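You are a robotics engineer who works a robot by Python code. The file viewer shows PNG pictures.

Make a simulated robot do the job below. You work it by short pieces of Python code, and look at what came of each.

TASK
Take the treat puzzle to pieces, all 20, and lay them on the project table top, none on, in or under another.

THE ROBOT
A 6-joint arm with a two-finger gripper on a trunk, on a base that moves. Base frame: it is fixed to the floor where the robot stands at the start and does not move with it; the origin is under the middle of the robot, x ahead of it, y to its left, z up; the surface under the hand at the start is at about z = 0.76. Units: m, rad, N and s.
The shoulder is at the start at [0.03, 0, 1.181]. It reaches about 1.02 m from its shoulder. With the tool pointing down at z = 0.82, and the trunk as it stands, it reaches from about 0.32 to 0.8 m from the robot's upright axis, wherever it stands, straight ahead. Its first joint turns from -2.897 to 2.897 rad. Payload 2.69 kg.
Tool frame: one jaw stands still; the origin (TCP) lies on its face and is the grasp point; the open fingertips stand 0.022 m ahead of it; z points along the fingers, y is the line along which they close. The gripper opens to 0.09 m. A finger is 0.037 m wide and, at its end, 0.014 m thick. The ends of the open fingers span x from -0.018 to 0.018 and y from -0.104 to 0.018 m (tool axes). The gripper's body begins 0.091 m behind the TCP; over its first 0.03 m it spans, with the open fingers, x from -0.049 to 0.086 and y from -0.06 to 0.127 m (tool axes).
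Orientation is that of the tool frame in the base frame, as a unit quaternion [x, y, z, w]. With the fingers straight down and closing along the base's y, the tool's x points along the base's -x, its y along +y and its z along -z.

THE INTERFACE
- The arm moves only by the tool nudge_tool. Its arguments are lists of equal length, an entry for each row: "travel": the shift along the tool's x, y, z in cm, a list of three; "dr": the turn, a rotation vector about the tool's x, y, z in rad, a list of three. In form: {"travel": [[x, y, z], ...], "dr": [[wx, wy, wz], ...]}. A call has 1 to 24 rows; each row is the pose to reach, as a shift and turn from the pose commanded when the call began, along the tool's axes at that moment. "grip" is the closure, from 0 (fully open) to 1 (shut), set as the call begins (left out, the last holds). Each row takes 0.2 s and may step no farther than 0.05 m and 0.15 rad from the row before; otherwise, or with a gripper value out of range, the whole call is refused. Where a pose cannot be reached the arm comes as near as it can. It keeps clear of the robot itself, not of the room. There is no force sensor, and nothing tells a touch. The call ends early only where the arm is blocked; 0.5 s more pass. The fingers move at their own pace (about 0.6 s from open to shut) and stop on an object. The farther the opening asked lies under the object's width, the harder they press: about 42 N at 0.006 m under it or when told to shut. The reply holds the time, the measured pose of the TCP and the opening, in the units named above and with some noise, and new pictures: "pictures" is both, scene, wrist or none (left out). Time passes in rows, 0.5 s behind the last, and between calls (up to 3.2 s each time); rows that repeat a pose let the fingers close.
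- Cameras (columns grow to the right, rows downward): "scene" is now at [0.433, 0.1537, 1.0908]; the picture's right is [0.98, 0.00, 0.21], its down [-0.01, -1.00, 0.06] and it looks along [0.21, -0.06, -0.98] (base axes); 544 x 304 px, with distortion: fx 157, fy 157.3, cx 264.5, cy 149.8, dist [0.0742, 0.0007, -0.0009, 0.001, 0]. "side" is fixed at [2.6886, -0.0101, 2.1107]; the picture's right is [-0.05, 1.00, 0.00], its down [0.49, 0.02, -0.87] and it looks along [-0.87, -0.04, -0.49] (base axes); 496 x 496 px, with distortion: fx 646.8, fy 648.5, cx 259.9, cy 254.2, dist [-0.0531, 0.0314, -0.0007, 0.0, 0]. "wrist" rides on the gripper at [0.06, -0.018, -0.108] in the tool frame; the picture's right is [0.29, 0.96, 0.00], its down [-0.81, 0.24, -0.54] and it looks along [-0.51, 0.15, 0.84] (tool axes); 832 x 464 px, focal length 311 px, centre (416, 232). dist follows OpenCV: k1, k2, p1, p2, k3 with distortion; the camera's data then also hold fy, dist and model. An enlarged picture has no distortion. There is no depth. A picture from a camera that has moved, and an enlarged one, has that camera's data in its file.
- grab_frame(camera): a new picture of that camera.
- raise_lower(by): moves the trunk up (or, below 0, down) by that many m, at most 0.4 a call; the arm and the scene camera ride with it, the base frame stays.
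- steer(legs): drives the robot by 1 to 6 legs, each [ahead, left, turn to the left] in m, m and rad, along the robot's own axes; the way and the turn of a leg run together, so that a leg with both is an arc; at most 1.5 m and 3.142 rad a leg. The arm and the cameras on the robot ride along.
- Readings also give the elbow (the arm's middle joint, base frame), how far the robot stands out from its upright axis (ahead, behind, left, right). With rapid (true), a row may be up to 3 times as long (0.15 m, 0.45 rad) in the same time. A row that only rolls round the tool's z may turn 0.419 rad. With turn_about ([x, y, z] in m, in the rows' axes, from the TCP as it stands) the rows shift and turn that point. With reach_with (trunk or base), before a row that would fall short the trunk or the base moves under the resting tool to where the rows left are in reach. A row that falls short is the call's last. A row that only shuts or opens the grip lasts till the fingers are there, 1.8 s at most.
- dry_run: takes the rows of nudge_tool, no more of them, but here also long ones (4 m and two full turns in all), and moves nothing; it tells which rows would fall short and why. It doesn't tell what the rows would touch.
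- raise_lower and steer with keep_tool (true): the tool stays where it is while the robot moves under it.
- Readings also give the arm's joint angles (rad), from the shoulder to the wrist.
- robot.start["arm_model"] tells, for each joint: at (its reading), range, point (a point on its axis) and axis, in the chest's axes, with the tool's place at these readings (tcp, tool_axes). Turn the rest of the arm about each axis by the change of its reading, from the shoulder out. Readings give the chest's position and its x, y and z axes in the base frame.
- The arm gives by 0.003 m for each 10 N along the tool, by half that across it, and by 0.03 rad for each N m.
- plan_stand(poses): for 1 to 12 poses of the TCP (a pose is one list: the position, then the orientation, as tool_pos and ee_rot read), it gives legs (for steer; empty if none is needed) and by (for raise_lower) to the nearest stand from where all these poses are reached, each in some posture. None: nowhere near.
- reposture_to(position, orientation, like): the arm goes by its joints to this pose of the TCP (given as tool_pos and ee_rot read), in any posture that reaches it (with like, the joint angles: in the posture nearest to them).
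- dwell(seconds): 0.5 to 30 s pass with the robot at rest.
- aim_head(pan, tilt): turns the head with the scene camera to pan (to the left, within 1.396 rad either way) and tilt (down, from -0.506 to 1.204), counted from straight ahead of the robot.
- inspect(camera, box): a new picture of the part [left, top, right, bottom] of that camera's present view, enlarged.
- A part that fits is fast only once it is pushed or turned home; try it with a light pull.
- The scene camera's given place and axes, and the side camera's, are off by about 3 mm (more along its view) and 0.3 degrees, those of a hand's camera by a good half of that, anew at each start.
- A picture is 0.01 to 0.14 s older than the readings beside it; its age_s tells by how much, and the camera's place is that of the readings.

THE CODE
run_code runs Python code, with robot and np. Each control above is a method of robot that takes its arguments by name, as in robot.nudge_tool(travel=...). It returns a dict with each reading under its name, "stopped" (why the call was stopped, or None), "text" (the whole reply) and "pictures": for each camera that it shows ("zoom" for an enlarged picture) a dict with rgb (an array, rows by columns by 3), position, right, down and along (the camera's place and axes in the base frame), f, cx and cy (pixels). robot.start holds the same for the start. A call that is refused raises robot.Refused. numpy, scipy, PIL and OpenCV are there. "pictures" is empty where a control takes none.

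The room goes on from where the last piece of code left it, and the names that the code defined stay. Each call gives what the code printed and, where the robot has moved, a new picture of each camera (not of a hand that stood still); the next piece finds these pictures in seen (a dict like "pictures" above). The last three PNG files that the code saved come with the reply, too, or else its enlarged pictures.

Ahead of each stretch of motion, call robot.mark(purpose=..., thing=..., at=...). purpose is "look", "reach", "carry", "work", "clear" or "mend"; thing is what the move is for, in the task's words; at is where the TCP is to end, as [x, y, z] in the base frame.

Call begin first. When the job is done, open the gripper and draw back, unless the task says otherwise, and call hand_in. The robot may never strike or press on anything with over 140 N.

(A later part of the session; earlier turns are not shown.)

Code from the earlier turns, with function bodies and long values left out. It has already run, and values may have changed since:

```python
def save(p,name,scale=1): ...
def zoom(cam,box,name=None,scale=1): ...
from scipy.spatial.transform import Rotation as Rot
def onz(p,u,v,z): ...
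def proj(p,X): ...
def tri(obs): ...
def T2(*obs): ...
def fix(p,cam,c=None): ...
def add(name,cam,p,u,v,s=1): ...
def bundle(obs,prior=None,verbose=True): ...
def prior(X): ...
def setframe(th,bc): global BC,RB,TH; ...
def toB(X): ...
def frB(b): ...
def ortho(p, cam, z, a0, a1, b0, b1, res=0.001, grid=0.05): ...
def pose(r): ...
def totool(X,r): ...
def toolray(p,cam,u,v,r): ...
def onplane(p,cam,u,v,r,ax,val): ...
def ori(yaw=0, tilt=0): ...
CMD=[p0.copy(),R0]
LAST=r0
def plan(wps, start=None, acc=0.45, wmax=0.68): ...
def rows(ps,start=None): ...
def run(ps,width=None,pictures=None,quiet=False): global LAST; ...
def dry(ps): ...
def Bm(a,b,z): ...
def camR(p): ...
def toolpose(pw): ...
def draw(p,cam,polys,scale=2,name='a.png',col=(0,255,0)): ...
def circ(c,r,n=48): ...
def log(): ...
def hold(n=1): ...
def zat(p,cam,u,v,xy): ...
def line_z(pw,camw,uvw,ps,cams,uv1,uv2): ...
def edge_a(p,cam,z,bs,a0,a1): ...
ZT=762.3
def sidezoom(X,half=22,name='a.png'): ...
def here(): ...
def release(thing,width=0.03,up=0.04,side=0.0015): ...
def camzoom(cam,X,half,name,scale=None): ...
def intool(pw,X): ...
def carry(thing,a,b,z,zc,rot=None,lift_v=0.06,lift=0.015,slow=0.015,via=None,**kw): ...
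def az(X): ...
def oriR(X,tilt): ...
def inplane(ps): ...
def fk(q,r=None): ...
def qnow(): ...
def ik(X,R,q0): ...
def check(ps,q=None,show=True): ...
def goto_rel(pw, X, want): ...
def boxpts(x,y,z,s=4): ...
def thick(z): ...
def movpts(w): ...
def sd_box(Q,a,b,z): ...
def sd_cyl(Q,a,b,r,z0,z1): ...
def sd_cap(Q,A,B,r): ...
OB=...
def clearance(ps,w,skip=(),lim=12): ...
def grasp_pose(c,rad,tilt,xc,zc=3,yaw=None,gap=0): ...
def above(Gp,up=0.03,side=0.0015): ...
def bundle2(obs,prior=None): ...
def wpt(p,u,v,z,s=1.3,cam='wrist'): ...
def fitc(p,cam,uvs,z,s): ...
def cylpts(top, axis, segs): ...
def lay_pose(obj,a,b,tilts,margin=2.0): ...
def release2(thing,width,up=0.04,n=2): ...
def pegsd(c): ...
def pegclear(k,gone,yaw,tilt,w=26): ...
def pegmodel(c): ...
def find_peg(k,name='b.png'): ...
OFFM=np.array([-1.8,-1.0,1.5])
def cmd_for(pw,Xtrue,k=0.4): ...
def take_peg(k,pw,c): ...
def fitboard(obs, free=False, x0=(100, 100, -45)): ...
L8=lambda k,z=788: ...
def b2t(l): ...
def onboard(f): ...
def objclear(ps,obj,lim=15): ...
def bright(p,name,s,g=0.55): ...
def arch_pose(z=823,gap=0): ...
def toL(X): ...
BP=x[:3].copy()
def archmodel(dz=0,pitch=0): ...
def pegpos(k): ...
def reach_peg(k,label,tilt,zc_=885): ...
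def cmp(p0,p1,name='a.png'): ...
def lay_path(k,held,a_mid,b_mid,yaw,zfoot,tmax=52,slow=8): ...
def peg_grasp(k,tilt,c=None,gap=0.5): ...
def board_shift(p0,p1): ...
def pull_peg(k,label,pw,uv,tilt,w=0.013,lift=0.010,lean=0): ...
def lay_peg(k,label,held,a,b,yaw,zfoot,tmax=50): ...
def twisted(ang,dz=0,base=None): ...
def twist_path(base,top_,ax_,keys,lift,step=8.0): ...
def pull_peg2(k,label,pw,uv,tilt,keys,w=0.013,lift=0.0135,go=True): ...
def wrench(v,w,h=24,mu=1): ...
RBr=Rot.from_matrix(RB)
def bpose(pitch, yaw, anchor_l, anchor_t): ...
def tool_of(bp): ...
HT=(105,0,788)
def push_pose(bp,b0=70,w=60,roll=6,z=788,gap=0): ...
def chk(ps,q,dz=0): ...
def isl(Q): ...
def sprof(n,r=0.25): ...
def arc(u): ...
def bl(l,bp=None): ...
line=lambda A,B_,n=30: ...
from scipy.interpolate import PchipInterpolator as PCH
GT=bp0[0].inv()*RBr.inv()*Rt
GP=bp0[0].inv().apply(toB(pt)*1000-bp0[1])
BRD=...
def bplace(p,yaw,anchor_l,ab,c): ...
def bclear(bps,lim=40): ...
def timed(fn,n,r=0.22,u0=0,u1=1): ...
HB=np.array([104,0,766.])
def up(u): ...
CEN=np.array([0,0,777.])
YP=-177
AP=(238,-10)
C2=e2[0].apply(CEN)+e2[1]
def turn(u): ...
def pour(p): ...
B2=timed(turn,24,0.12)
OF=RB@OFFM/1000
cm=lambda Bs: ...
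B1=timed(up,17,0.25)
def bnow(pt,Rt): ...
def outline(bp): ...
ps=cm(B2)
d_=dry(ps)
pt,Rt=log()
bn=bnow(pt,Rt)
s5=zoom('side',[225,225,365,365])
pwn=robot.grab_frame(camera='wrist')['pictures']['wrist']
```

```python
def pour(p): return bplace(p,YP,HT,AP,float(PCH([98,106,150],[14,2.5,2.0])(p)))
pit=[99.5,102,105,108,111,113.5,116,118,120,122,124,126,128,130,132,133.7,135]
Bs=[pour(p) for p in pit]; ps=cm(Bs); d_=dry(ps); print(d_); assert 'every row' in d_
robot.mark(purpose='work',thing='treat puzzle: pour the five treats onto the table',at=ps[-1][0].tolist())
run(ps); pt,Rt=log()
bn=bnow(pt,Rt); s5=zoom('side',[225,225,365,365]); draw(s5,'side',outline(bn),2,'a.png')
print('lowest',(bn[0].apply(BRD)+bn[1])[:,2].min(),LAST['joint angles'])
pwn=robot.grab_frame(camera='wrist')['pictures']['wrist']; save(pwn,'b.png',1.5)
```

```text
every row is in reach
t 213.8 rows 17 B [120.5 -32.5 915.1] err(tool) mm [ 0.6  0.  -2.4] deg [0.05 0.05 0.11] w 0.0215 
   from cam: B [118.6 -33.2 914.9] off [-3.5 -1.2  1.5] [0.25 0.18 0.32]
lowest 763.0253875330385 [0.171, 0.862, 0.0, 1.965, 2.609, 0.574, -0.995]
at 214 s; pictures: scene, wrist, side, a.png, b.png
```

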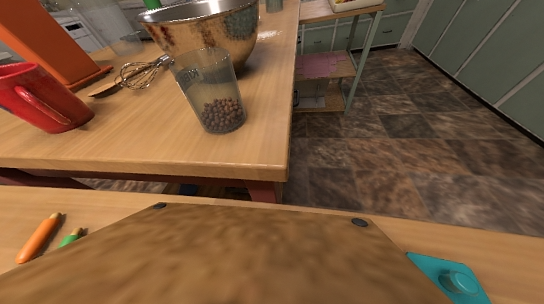

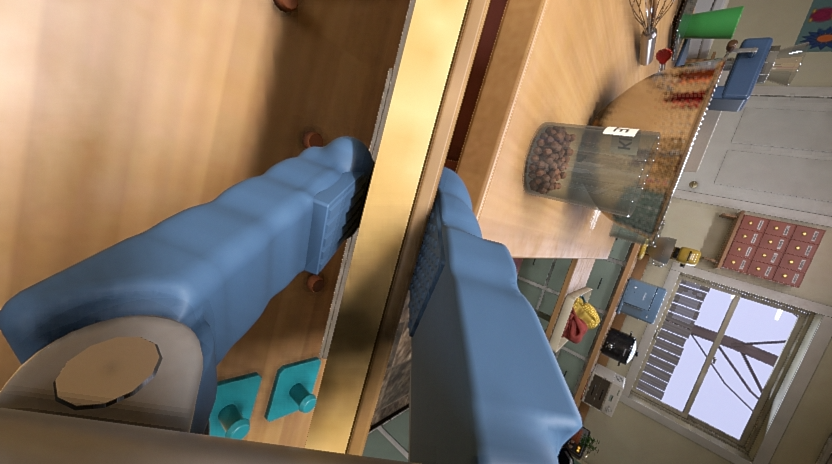

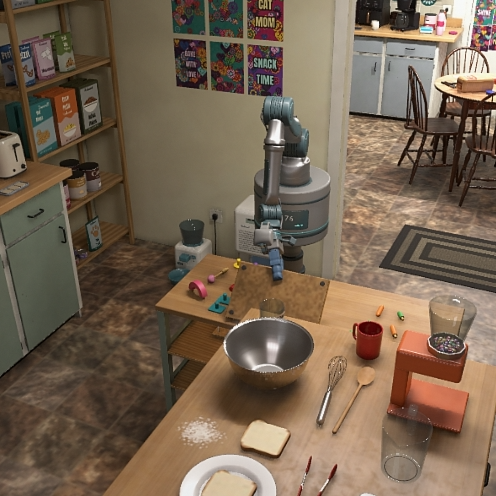

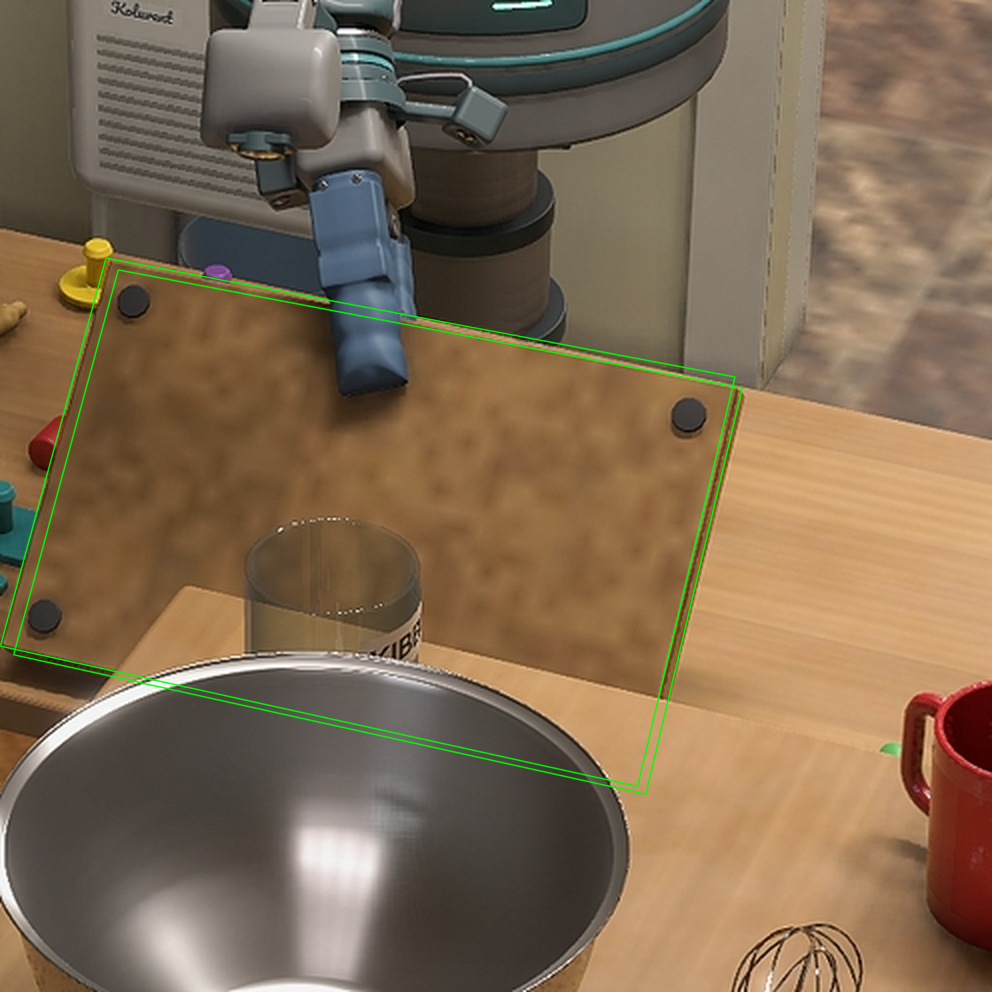

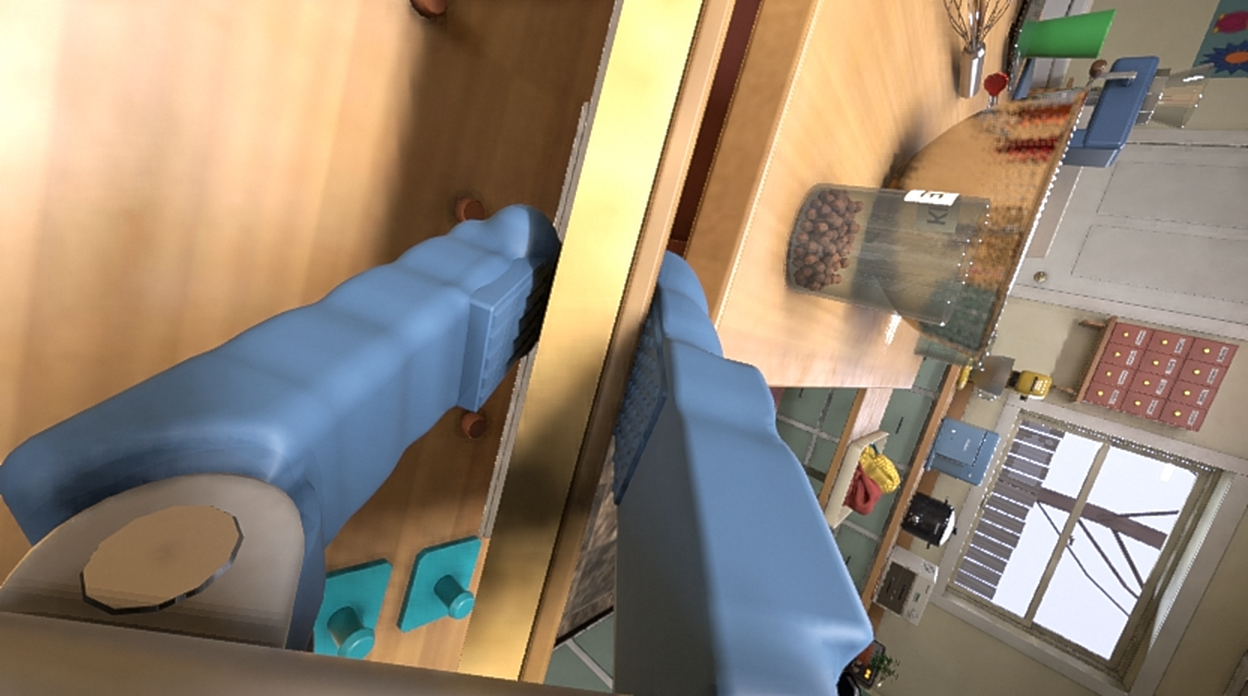

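```python
for uv in ((429,5),(470,208),(473,424)): print('treat',np.round(toB(wpt(pwn,*uv,ZT+5,1.5))*1000))
pit=[133.5,130.5,127.5,124.5,121.5,118,114,109,104,100,98]
Bs=[pour(p) for p in pit]; ps=cm(Bs); d_=dry(ps); assert 'every row' in d_
robot.mark(purpose='carry',thing='treat puzzle: board',at=ps[-1][0].tolist())
run(ps); pt,Rt=log()
pwn=robot.grab_frame(camera='wrist')['pictures']['wrist']; save(pwn,'b.png',1.5)
```

```text
treat [115.  68. 767.]
treat [157.  -6. 767.]
treat [ 195. -127.  767.]
t 216.7 rows 11 B [232.9 -26.8 965.6] err(tool) mm [-0.1 -2.2 -1.3] deg [-0.   -0.18 -0.23] w 0.0215 
   from cam: B [231.6 -26.6 967.5] off [-3.6 -0.5  2.7] [-0.09 -0.15 -0.04]
at 217 s; pictures: scene, wrist, side, b.png
```

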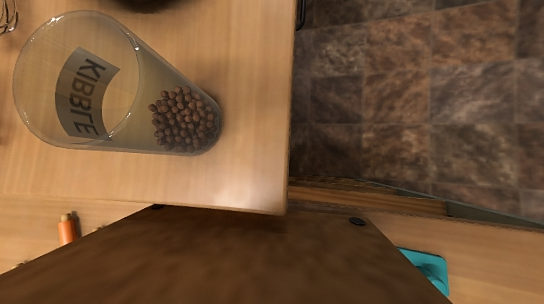

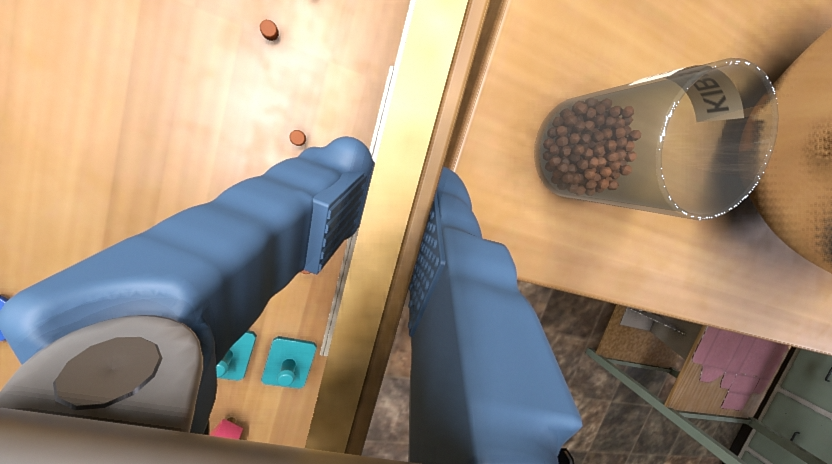

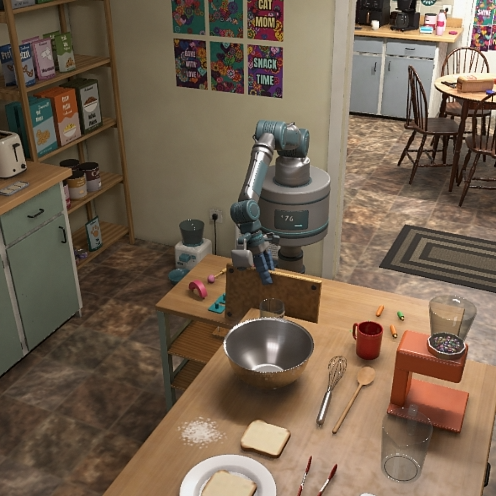

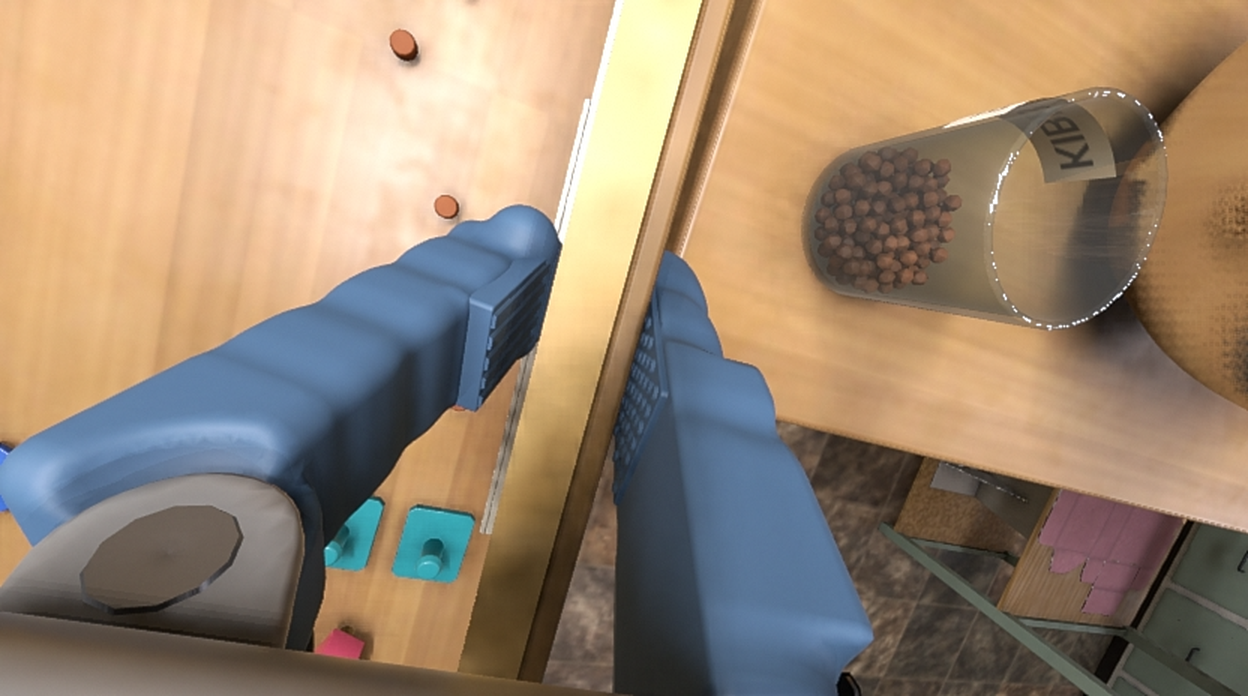

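```python
AF=(80,12)
e3=bplace(74,-12,HB,(AF[0]+4,AF[1]),32); C3=e3[0].apply(CEN)+e3[1]
def back(u):
    y=PCH([0,0.08,1],[YP,YP+3,-12])(u); p=PCH([0,0.4,1],[98,80,74])(u); c=PCH([0,0.1,0.3,0.8,1],[14,36,45,42,32])(u)
    return bplace(p,y,CEN,(PCH([0,0.5,1],[C2[0],55,C3[0]])(u),np.interp(u,[0,1],[C2[1],C3[1]])),c)
Bs=timed(back,24,0.08); pp=cm(Bs); qq=check(pp,show=False)
print('max step',round(max((a[1].inv()*b[1]).magnitude() for a,b in zip([CMD]+pp[:-1],pp)),3),round(max(np.linalg.norm(a[0]-b[0]) for a,b in zip(pp[:-1],pp[1:])),3),'q',np.round(qq.min(0),2),np.round(qq.max(0),2))
print('hand',clearance(pp,22,skip=['board','rail','lip'],lim=45),'board',bclear(Bs)); d_=dry(pp); print(d_)
```

```text
max step 0.142 0.03 q [-0.26  0.85  0.82 -0.56  0.95 -0.31] [0.22 1.15 1.49 0.46 1.62 1.39]
hand {} board {'S2l': 33.2, 'island': 33.5}
every row is in reach
at 217 s; pictures: scene, wrist, side
```

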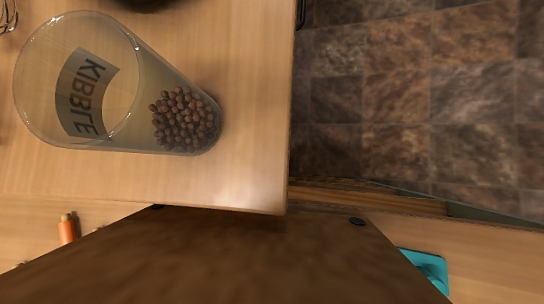

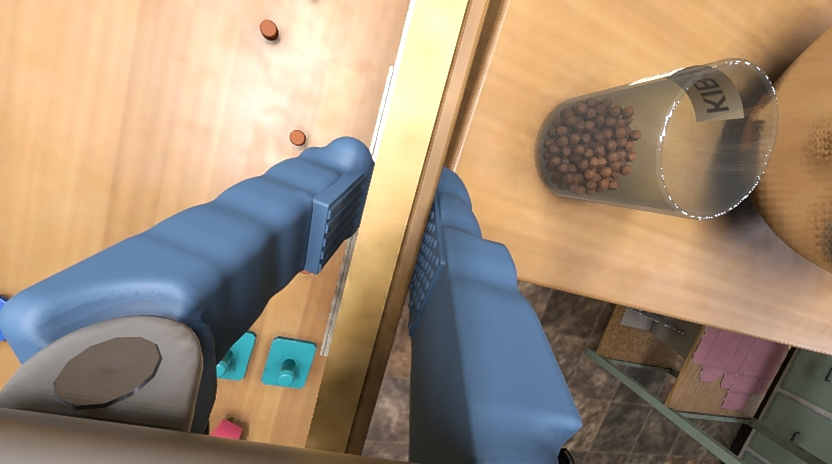

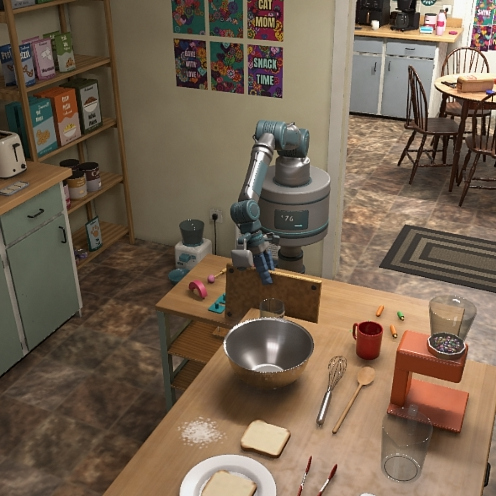

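```python
robot.mark(purpose='carry',thing='treat puzzle: board',at=pp[-1][0].tolist())
run(pp); pt,Rt=log()
bn=bnow(pt,Rt); s5=zoom('side',[235,215,365,345]); draw(s5,'side',outline(bn),2,'a.png')
pwn=robot.grab_frame(camera='wrist')['pictures']['wrist']; save(pwn,'b.png',1.5)
psn=robot.grab_frame(camera='scene')['pictures']['scene']; save(psn,'c.png',2)
```

```text
t 222.1 rows 24 B [ 35.6  42.6 975.7] err(tool) mm [-0.3  3.7 -3.6] deg [-0.55  0.05 -0.12] w 0.0215 
   from cam: B [ 36.7  43.  976.5] off [-2.9  3.   2.8] [-0.49  0.08  0.07]
at 222 s; pictures: scene, wrist, side, a.png, b.png, c.png
```

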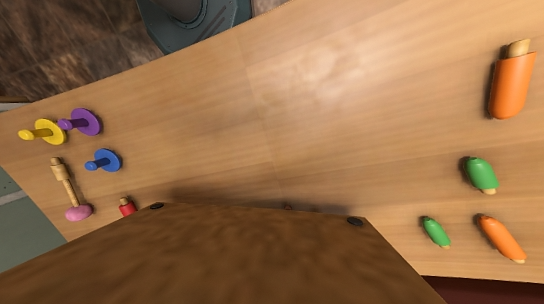

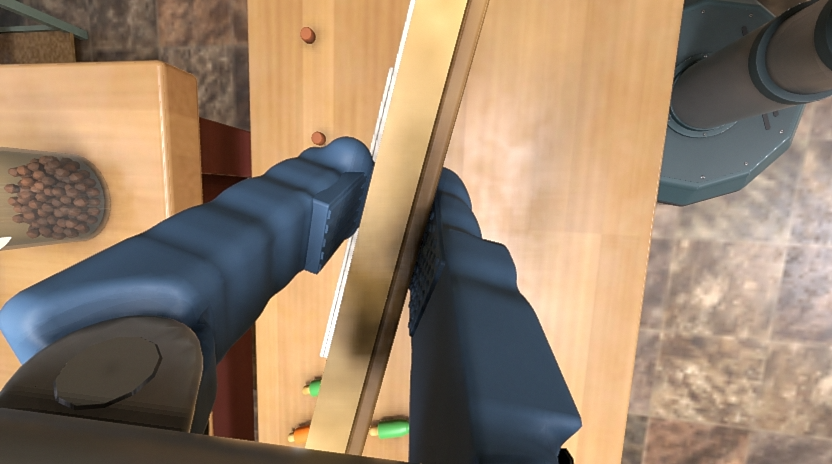

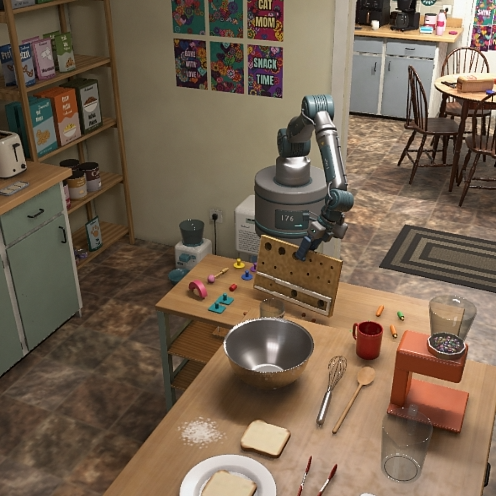

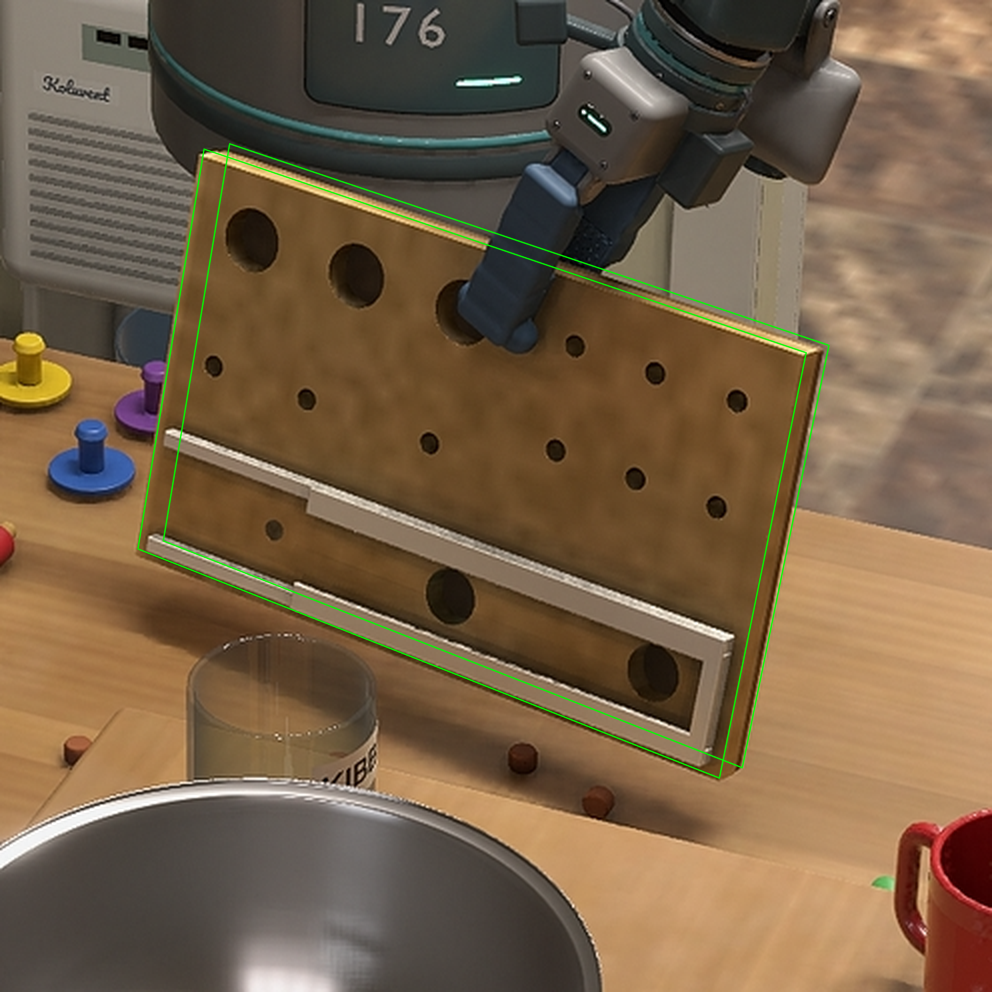

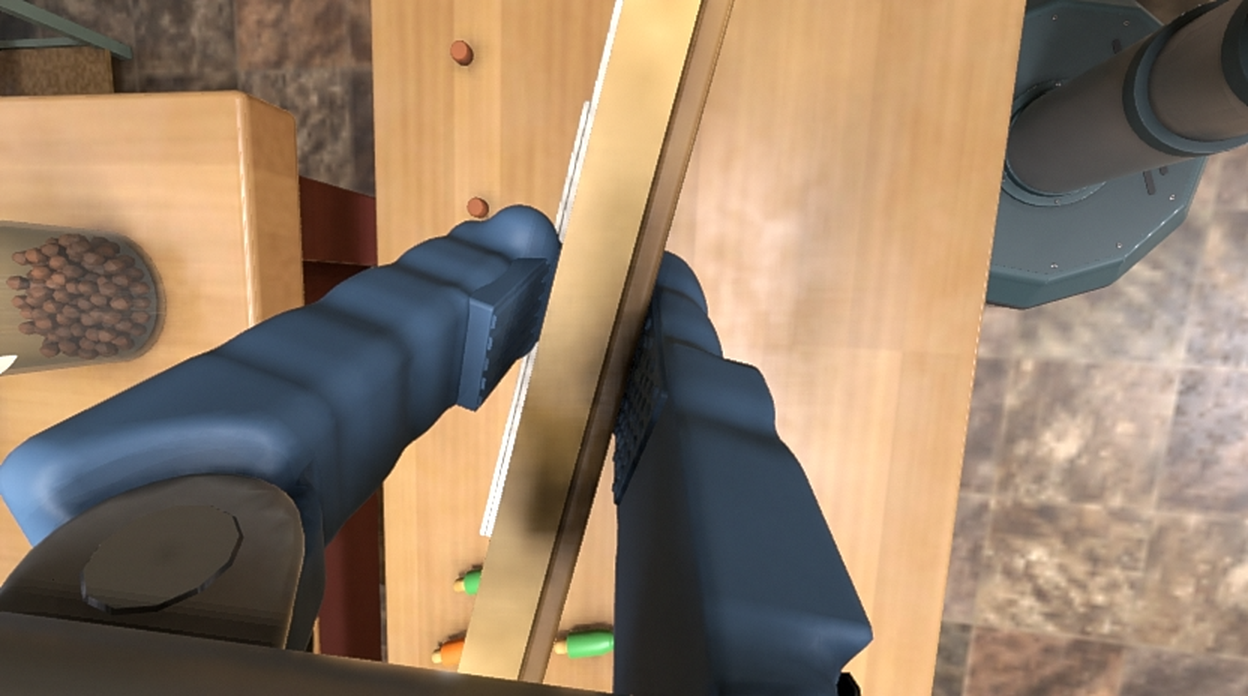

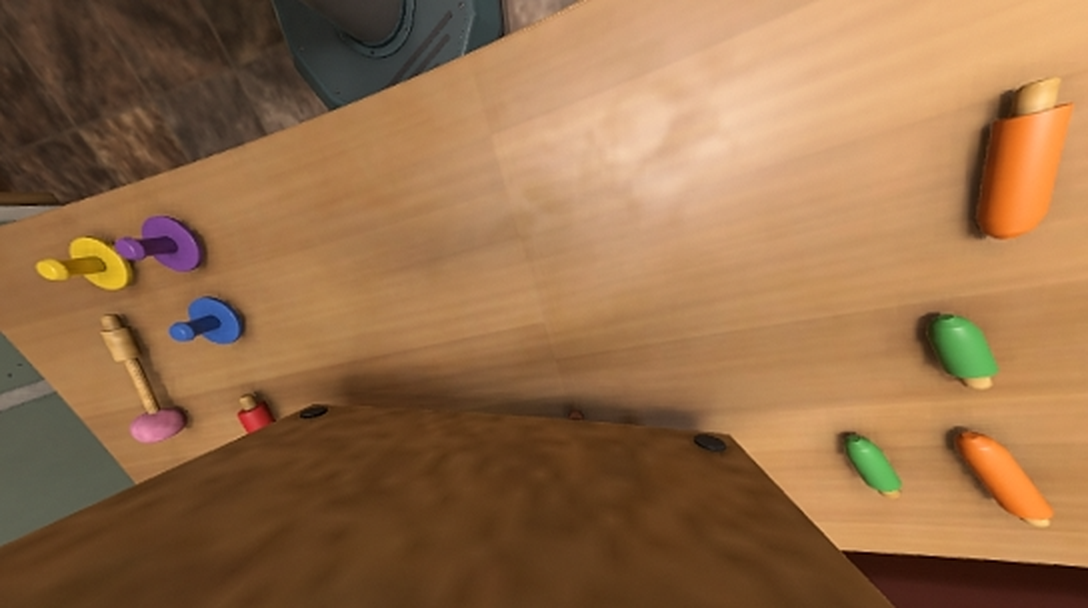

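```python
TR=[toB(wpt(s5,u,v,ZT+5,2,'side'))*1000 for u,v in ((77,750),(522,758),(598,802))]+[toB(wpt(pwn,u,v,ZT+5,1.5))*1000 for u,v in ((461,52),(478,207))]
print(np.round(TR))
z1=sidezoom(bl((-70,-70,788),bn),22,'a.png'); save(np.clip(z1['rgb'].astype(float)*2.2,0,255).astype(np.uint8),'a.png',1.6)
for i,t_ in enumerate([(195,-127),(115,68),tuple(TR[2][:2]),(157,-6),tuple(TR[4][:2])]):
    OB['t%d'%i]=(lambda Q,t_=t_:np.linalg.norm(Q-[t_[0],t_[1],767],axis=1)-8)
GP=GP+[-1.3,0,0]; TH_=26
def down(u):
    p=np.interp(u,[0,1],[74,TH_]); y=PCH([0,0.3,1],[-12,0.3,0.3])(u); c=PCH([0,0.4,1],[32,0.5,0.0])(u); a=AF[0]+PCH([0,0.3,1],[4,0,0])(u)
    return bplace(p,y,HB,(a,AF[1]),c)
Bd=timed(down,15,0.25); pp=cm(Bd); qq=check(pp,show=False)
print('first step',np.round((pp[0][0]-CMD[0])*1000,1),'q',np.round(qq.min(0),2),np.round(qq.max(0),2),np.round(np.abs(np.diff(qq,axis=0)).max(0),2))
print('hand',clearance([tool_of(b) for b in Bd],22,skip=['board','rail','lip'],lim=45),'board',bclear(Bd))
NB=np.array([-104,17,766.]); X1,R1=tool_of(Bd[-1]); n1=Bd[-1][0].apply(NB)+Bd[-1][1]
def low(p):
    b=bplace(p,0.3,HB,(AF[0],AF[1]),0); return X1+RB@(b[0].apply(NB)+b[1]-n1)/1000,R1
for p in (9,8,7,6): print(p,np.round(toB(low(p)[0])*1000,1),clearance([low(p)],48,skip=['board','rail','lip'],lim=45))
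print(dry(pp+[low(7)]))
```

```text
[[ 196. -128.  767.]
 [ 115.   71.  767.]
 [ 135.  117.  767.]
 [ 198. -127.  767.]
 [ 183.  -21.  767.]]
first step [-1.9  0.7 -0.1] q [-0.62  0.79  1.51 -1.74  0.7  -0.31] [-0.26  1.14  2.07 -0.57  1.16  1.43] [0.04 0.06 0.1  0.18 0.08 0.23]
hand {'head-table': 8.5} board {'t1': 10.7, 't2': 22.2}
9 [-108.2   27.8  789.1] {'fix-table': 5.2, 'body-table': 37.6, 'head-table': 16.0}
8 [-108.7   27.8  785.8] {'fix-table': 1.8, 'body-table': 34.4, 'head-table': 16.6}
7 [-109.2   27.8  782.4] {'fix-table': -1.6, 'body-table': 31.2, 'head-table': 17.0}
6 [-109.6   27.8  779. ] {'fix-table': -4.9, 'body-table': 28.0, 'head-table': 17.5}
every row is in reach
at 222 s; pictures: scene, wrist, side, a.png
```

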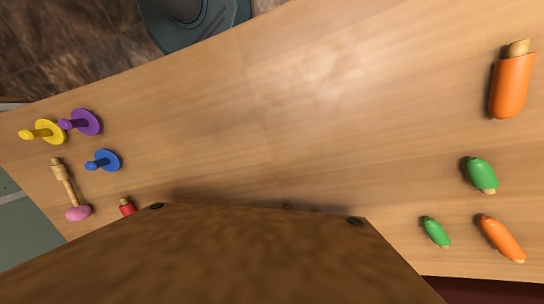

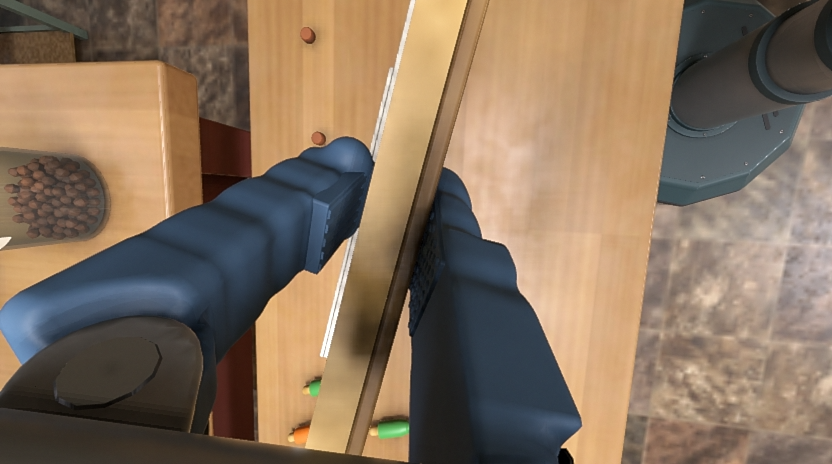

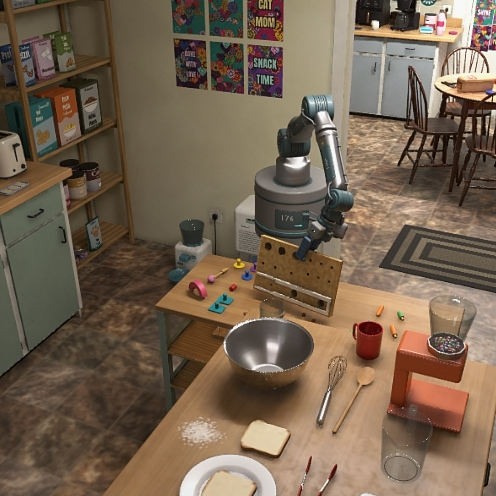

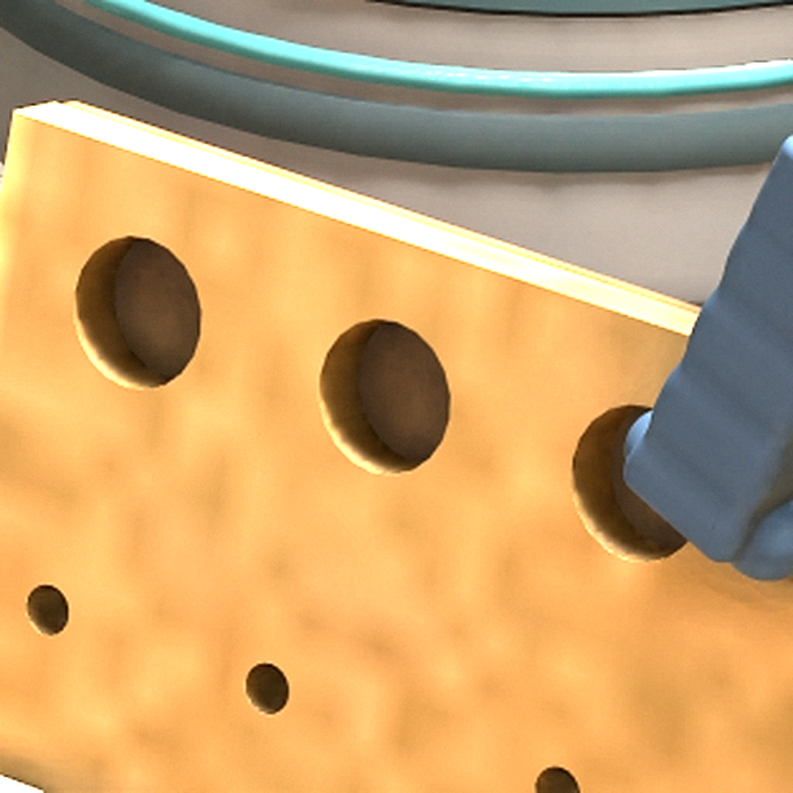

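```python
AF0=(84,12); AF=(70,6)
def down(u):
    p=np.interp(u,[0,1],[74,TH_]); y=PCH([0,0.3,1],[-12,0.3,0.3])(u); c=PCH([0,0.42,1],[32,0.5,0.0])(u); k=PCH([0,0.3,1],[1,0,0])(u)
    return bplace(p,y,HB,np.array(AF)+k*(np.array(AF0)-AF),c)
Bd=timed(down,15,0.25); pp=cm(Bd)
print('hand',clearance([tool_of(b) for b in Bd],22,skip=['board','rail','lip'],lim=45),'board',bclear(Bd)); d_=dry(pp); assert 'every row' in d_
robot.mark(purpose='carry',thing='treat puzzle: board',at=pp[-1][0].tolist())
run(pp); pt,Rt=log()
bn=bnow(pt,Rt); s5=zoom('side',[235,225,365,345]); draw(s5,'side',outline(bn),2,'a.png'); print('lowest',(bn[0].apply(BRD)+bn[1])[:,2].min())
```

```text
hand {'head-table': 17.9} board {'t1': 16.8, 't2': 23.9}
t 225.7 rows 15 B [-102.    24.9  846.6] err(tool) mm [-0.1  0.  -5. ] deg [ 0.13 -0.18 -0.28] w 0.0215 
   from cam: B [-101.6   24.   846. ] off [-3.7  1.1  1.4] [ 0.15 -0.1  -0.31]
lowest 761.5620966063847
at 226 s; pictures: scene, wrist, side, a.png
```

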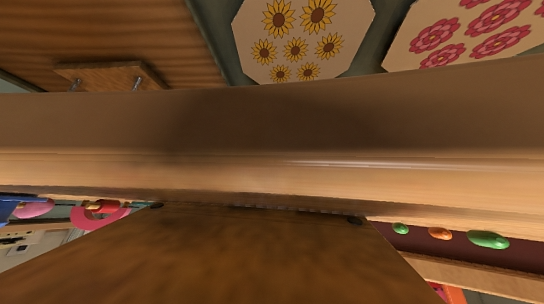

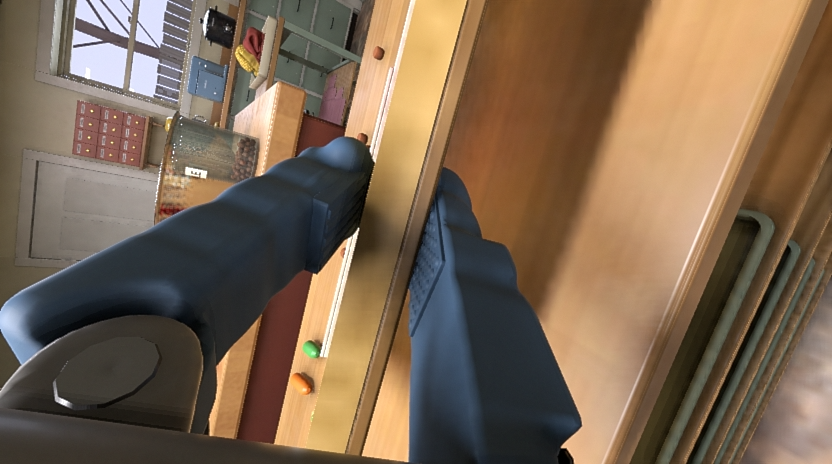

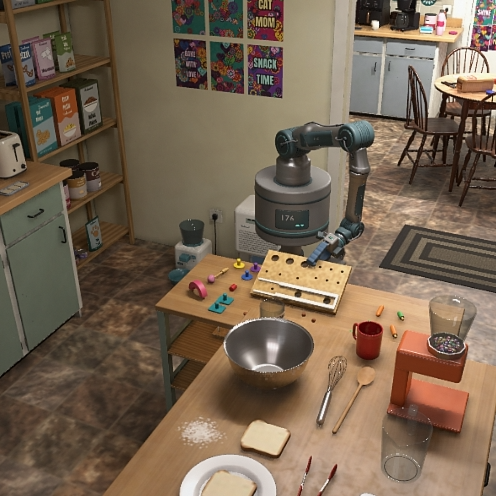

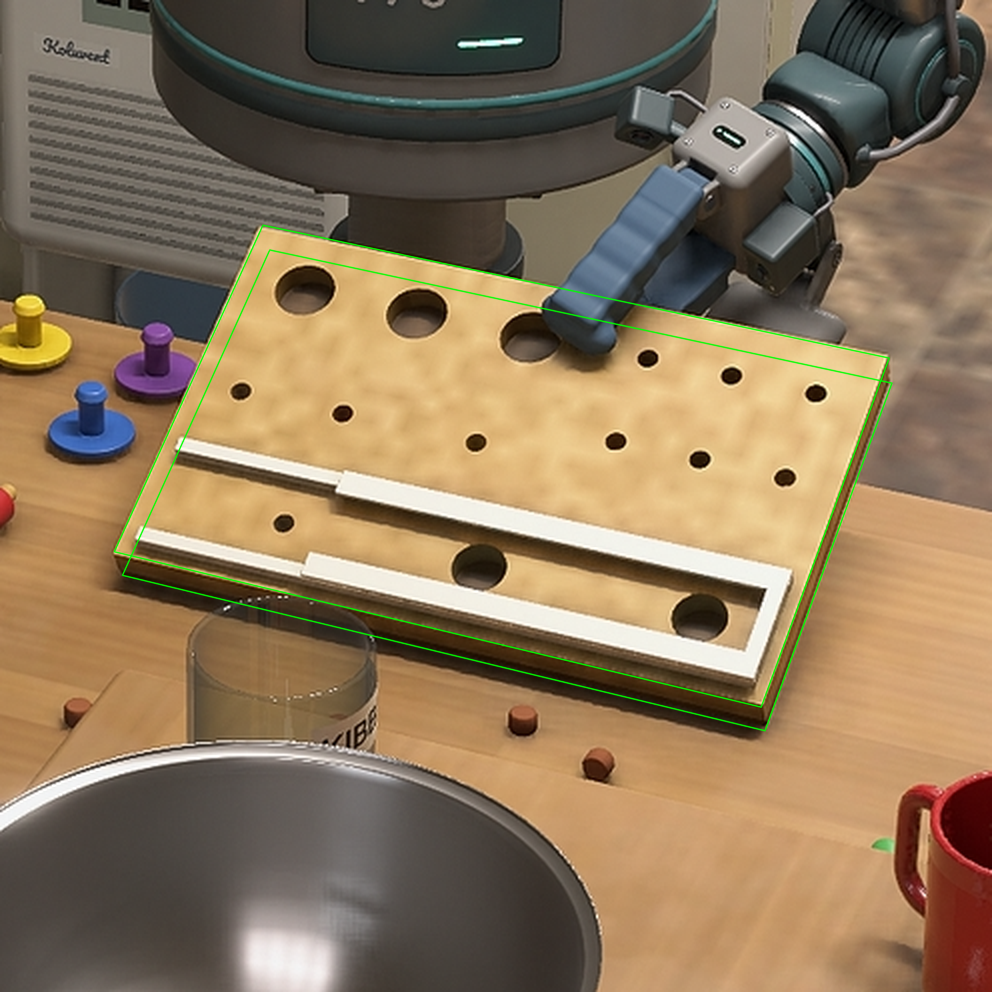

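```python
X1,R1=tool_of(Bd[-1]); n1=Bd[-1][0].apply(NB)+Bd[-1][1]
L=[low(p) for p in (20,14,8.3)]; Lc=[(X-OF,R) for X,R in L]; E=Lc[-1][0]; back_=RB@np.array([-1.,0,0])
ps=hold(2)+plan([(Lc[0][0],R1,0.06,0.004),(Lc[1][0],None,0.06,0.004),(E,None,0.05,0.003),(E+back_*0.058,None,0.055)])
print(len(ps),clearance([(X+OF,R) for X,R in ps],48,skip=['board','rail','lip'],lim=30)); d_=dry(ps); assert 'every row' in d_
robot.mark(purpose='clear',thing='treat puzzle: board',at=ps[-1][0].tolist())
run(ps,width=0.048); log()
s6=zoom('side',[235,235,365,345],'a.png',2); zoom('wrist',[280,100,540,245],'b.png',1.3);
```

```text
14 {'head-table': 16.5, 'fix-table': 2.8}
t 229.9 rows 14 B [-175.1   21.8  786.7] err(tool) mm [ 1.3 -1.1 -0.5] deg [0.04 0.18 0.09] w 0.0475 
   from cam: B [-177.6   23.3  786.7] off [-2.8  0.5  1.4] [-0.07  0.14  0.14]
at 230 s; pictures: scene, wrist, side, a.png, b.png
```

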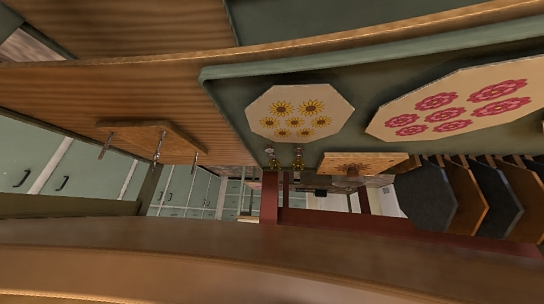

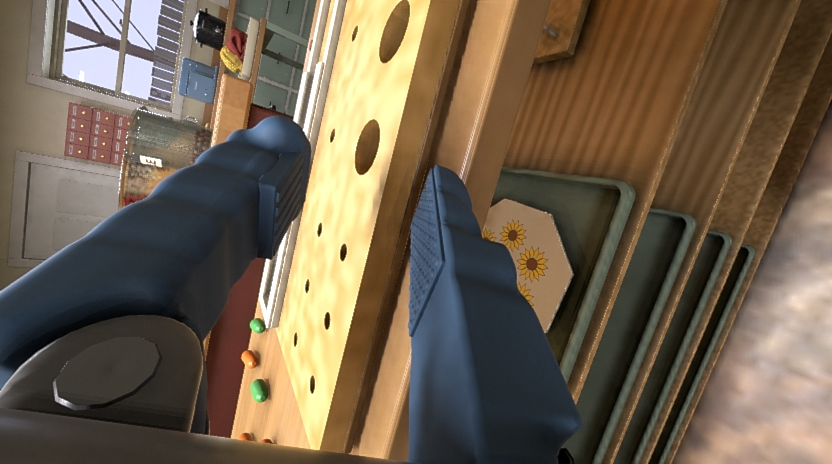

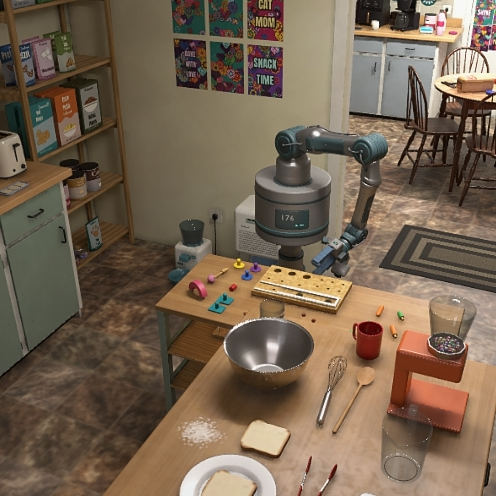

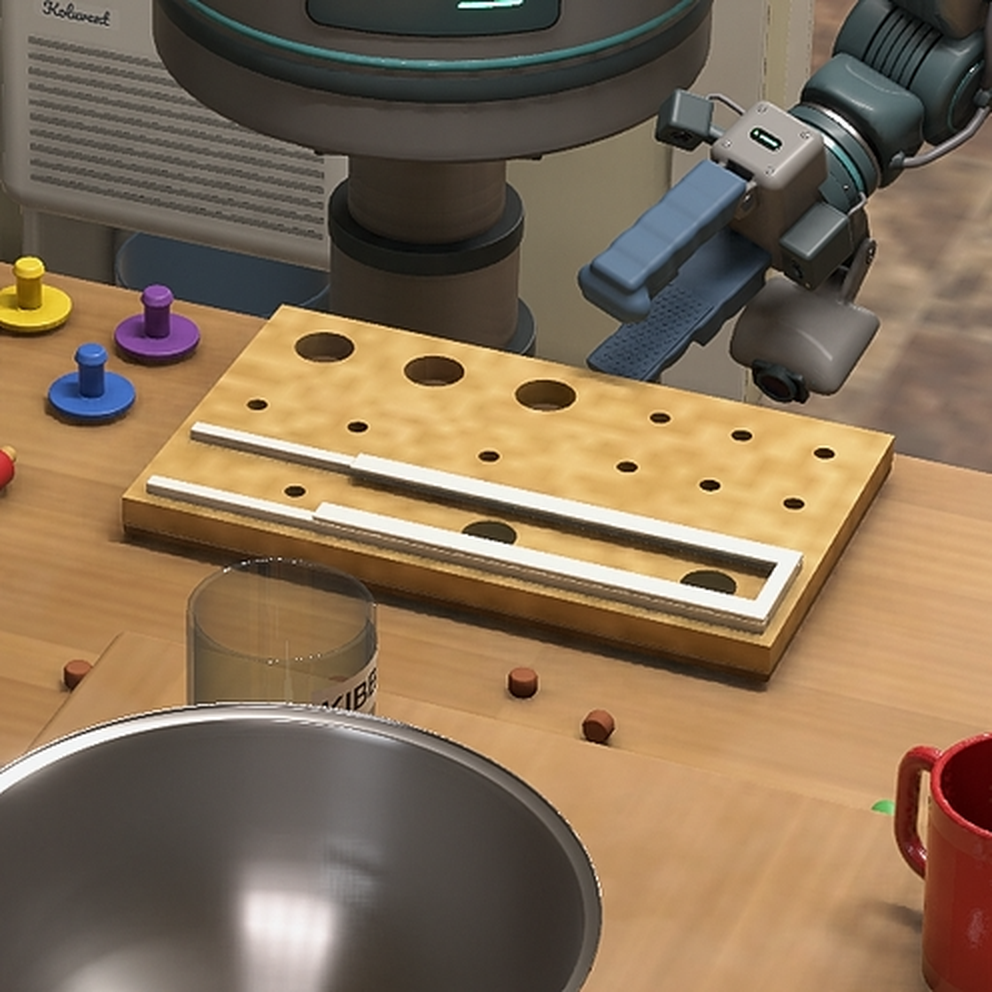

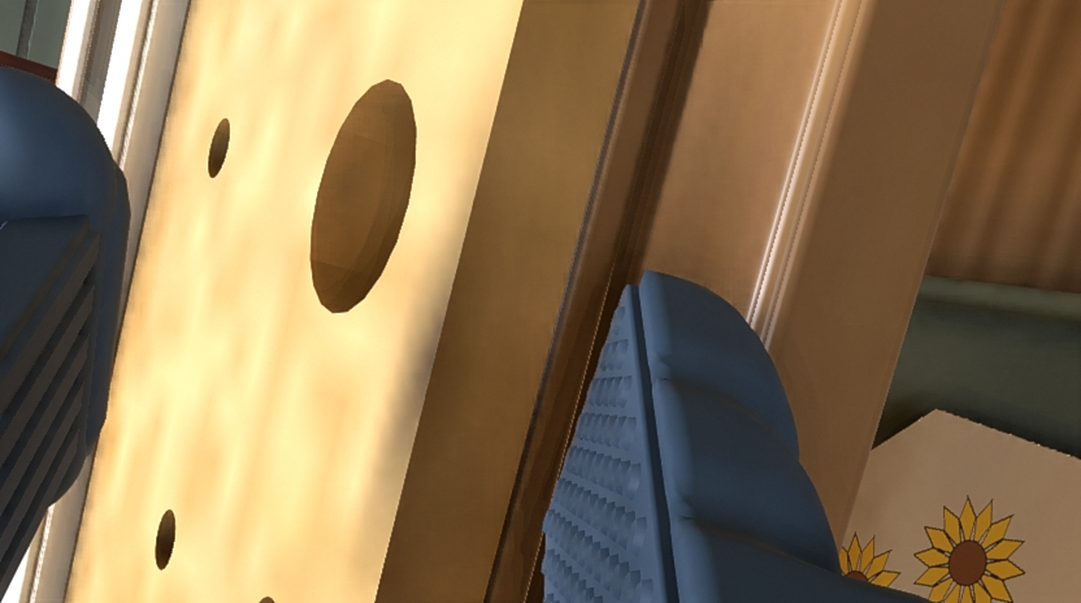

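```python
obs=[(s6,'side',281,305,2,L8('cnr')),(s6,'side',122,496,2,L8('cfr')),(s6,'side',770,647,2,L8('cfl')),(s6,'side',895,435,2,L8('cnl')),(s6,'side',325,347,2,L8('wB')),(s6,'side',546,395,2,L8('wY')),(s6,'side',824,453,2,L8('O1'))]
x,_=fitboard(obs,False,x0=(-35,6,0)); BP[:]=x
h=here(); Rf=RBr*Rot.from_euler('y',52,degrees=True)*GT
ps=plan([(Bm(h[0]-10,h[1],h[2]+45),None,0.15,0.025),(Bm(-160,35,985),Rf,0.22)])
print(len(ps),clearance(ps,90,lim=30)); qq=check(ps,show=False); print(np.round(qq[-1],2),np.round(np.abs(np.diff(qq,axis=0)).max(0),2)); d_=dry(ps); print(d_); assert 'every row' in d_
robot.mark(purpose='clear',thing='treat puzzle: board',at=ps[-1][0].tolist())
run(ps,width=0.09); log()
psn=robot.grab_frame(camera='scene')['pictures']['scene']; save(psn,'a.png',2.4)
pwn=robot.grab_frame(camera='wrist')['pictures']['wrist']; save(pwn,'b.png',1.5)
s7=zoom('side',[150,200,430,380],'c.png',2.4)
```

```text
board [-34.8   8.    0.9] res [0.7 0.7 0.1 0.3 0.3 0.6 0.3]
8 {'fix-table': 9.9, 'fix-board': 12.2}
[-0.65  0.58  2.23 -1.21  0.82  0.67] [0.04 0.15 0.06 0.13 0.09 0.23]
every row is in reach
t 232.0 rows 8 B [-162.3   33.2  984.3] err(tool) mm [ 2.   2.3 -0.1] deg [-0.   -0.17  0.04] w 0.0899 
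   from cam: B [-161.5   33.   985.3] off [-1.5 -2.   0.3] [-0.09 -0.04  0.08]
at 232 s; pictures: scene, wrist, side, a.png, b.png, c.png
```

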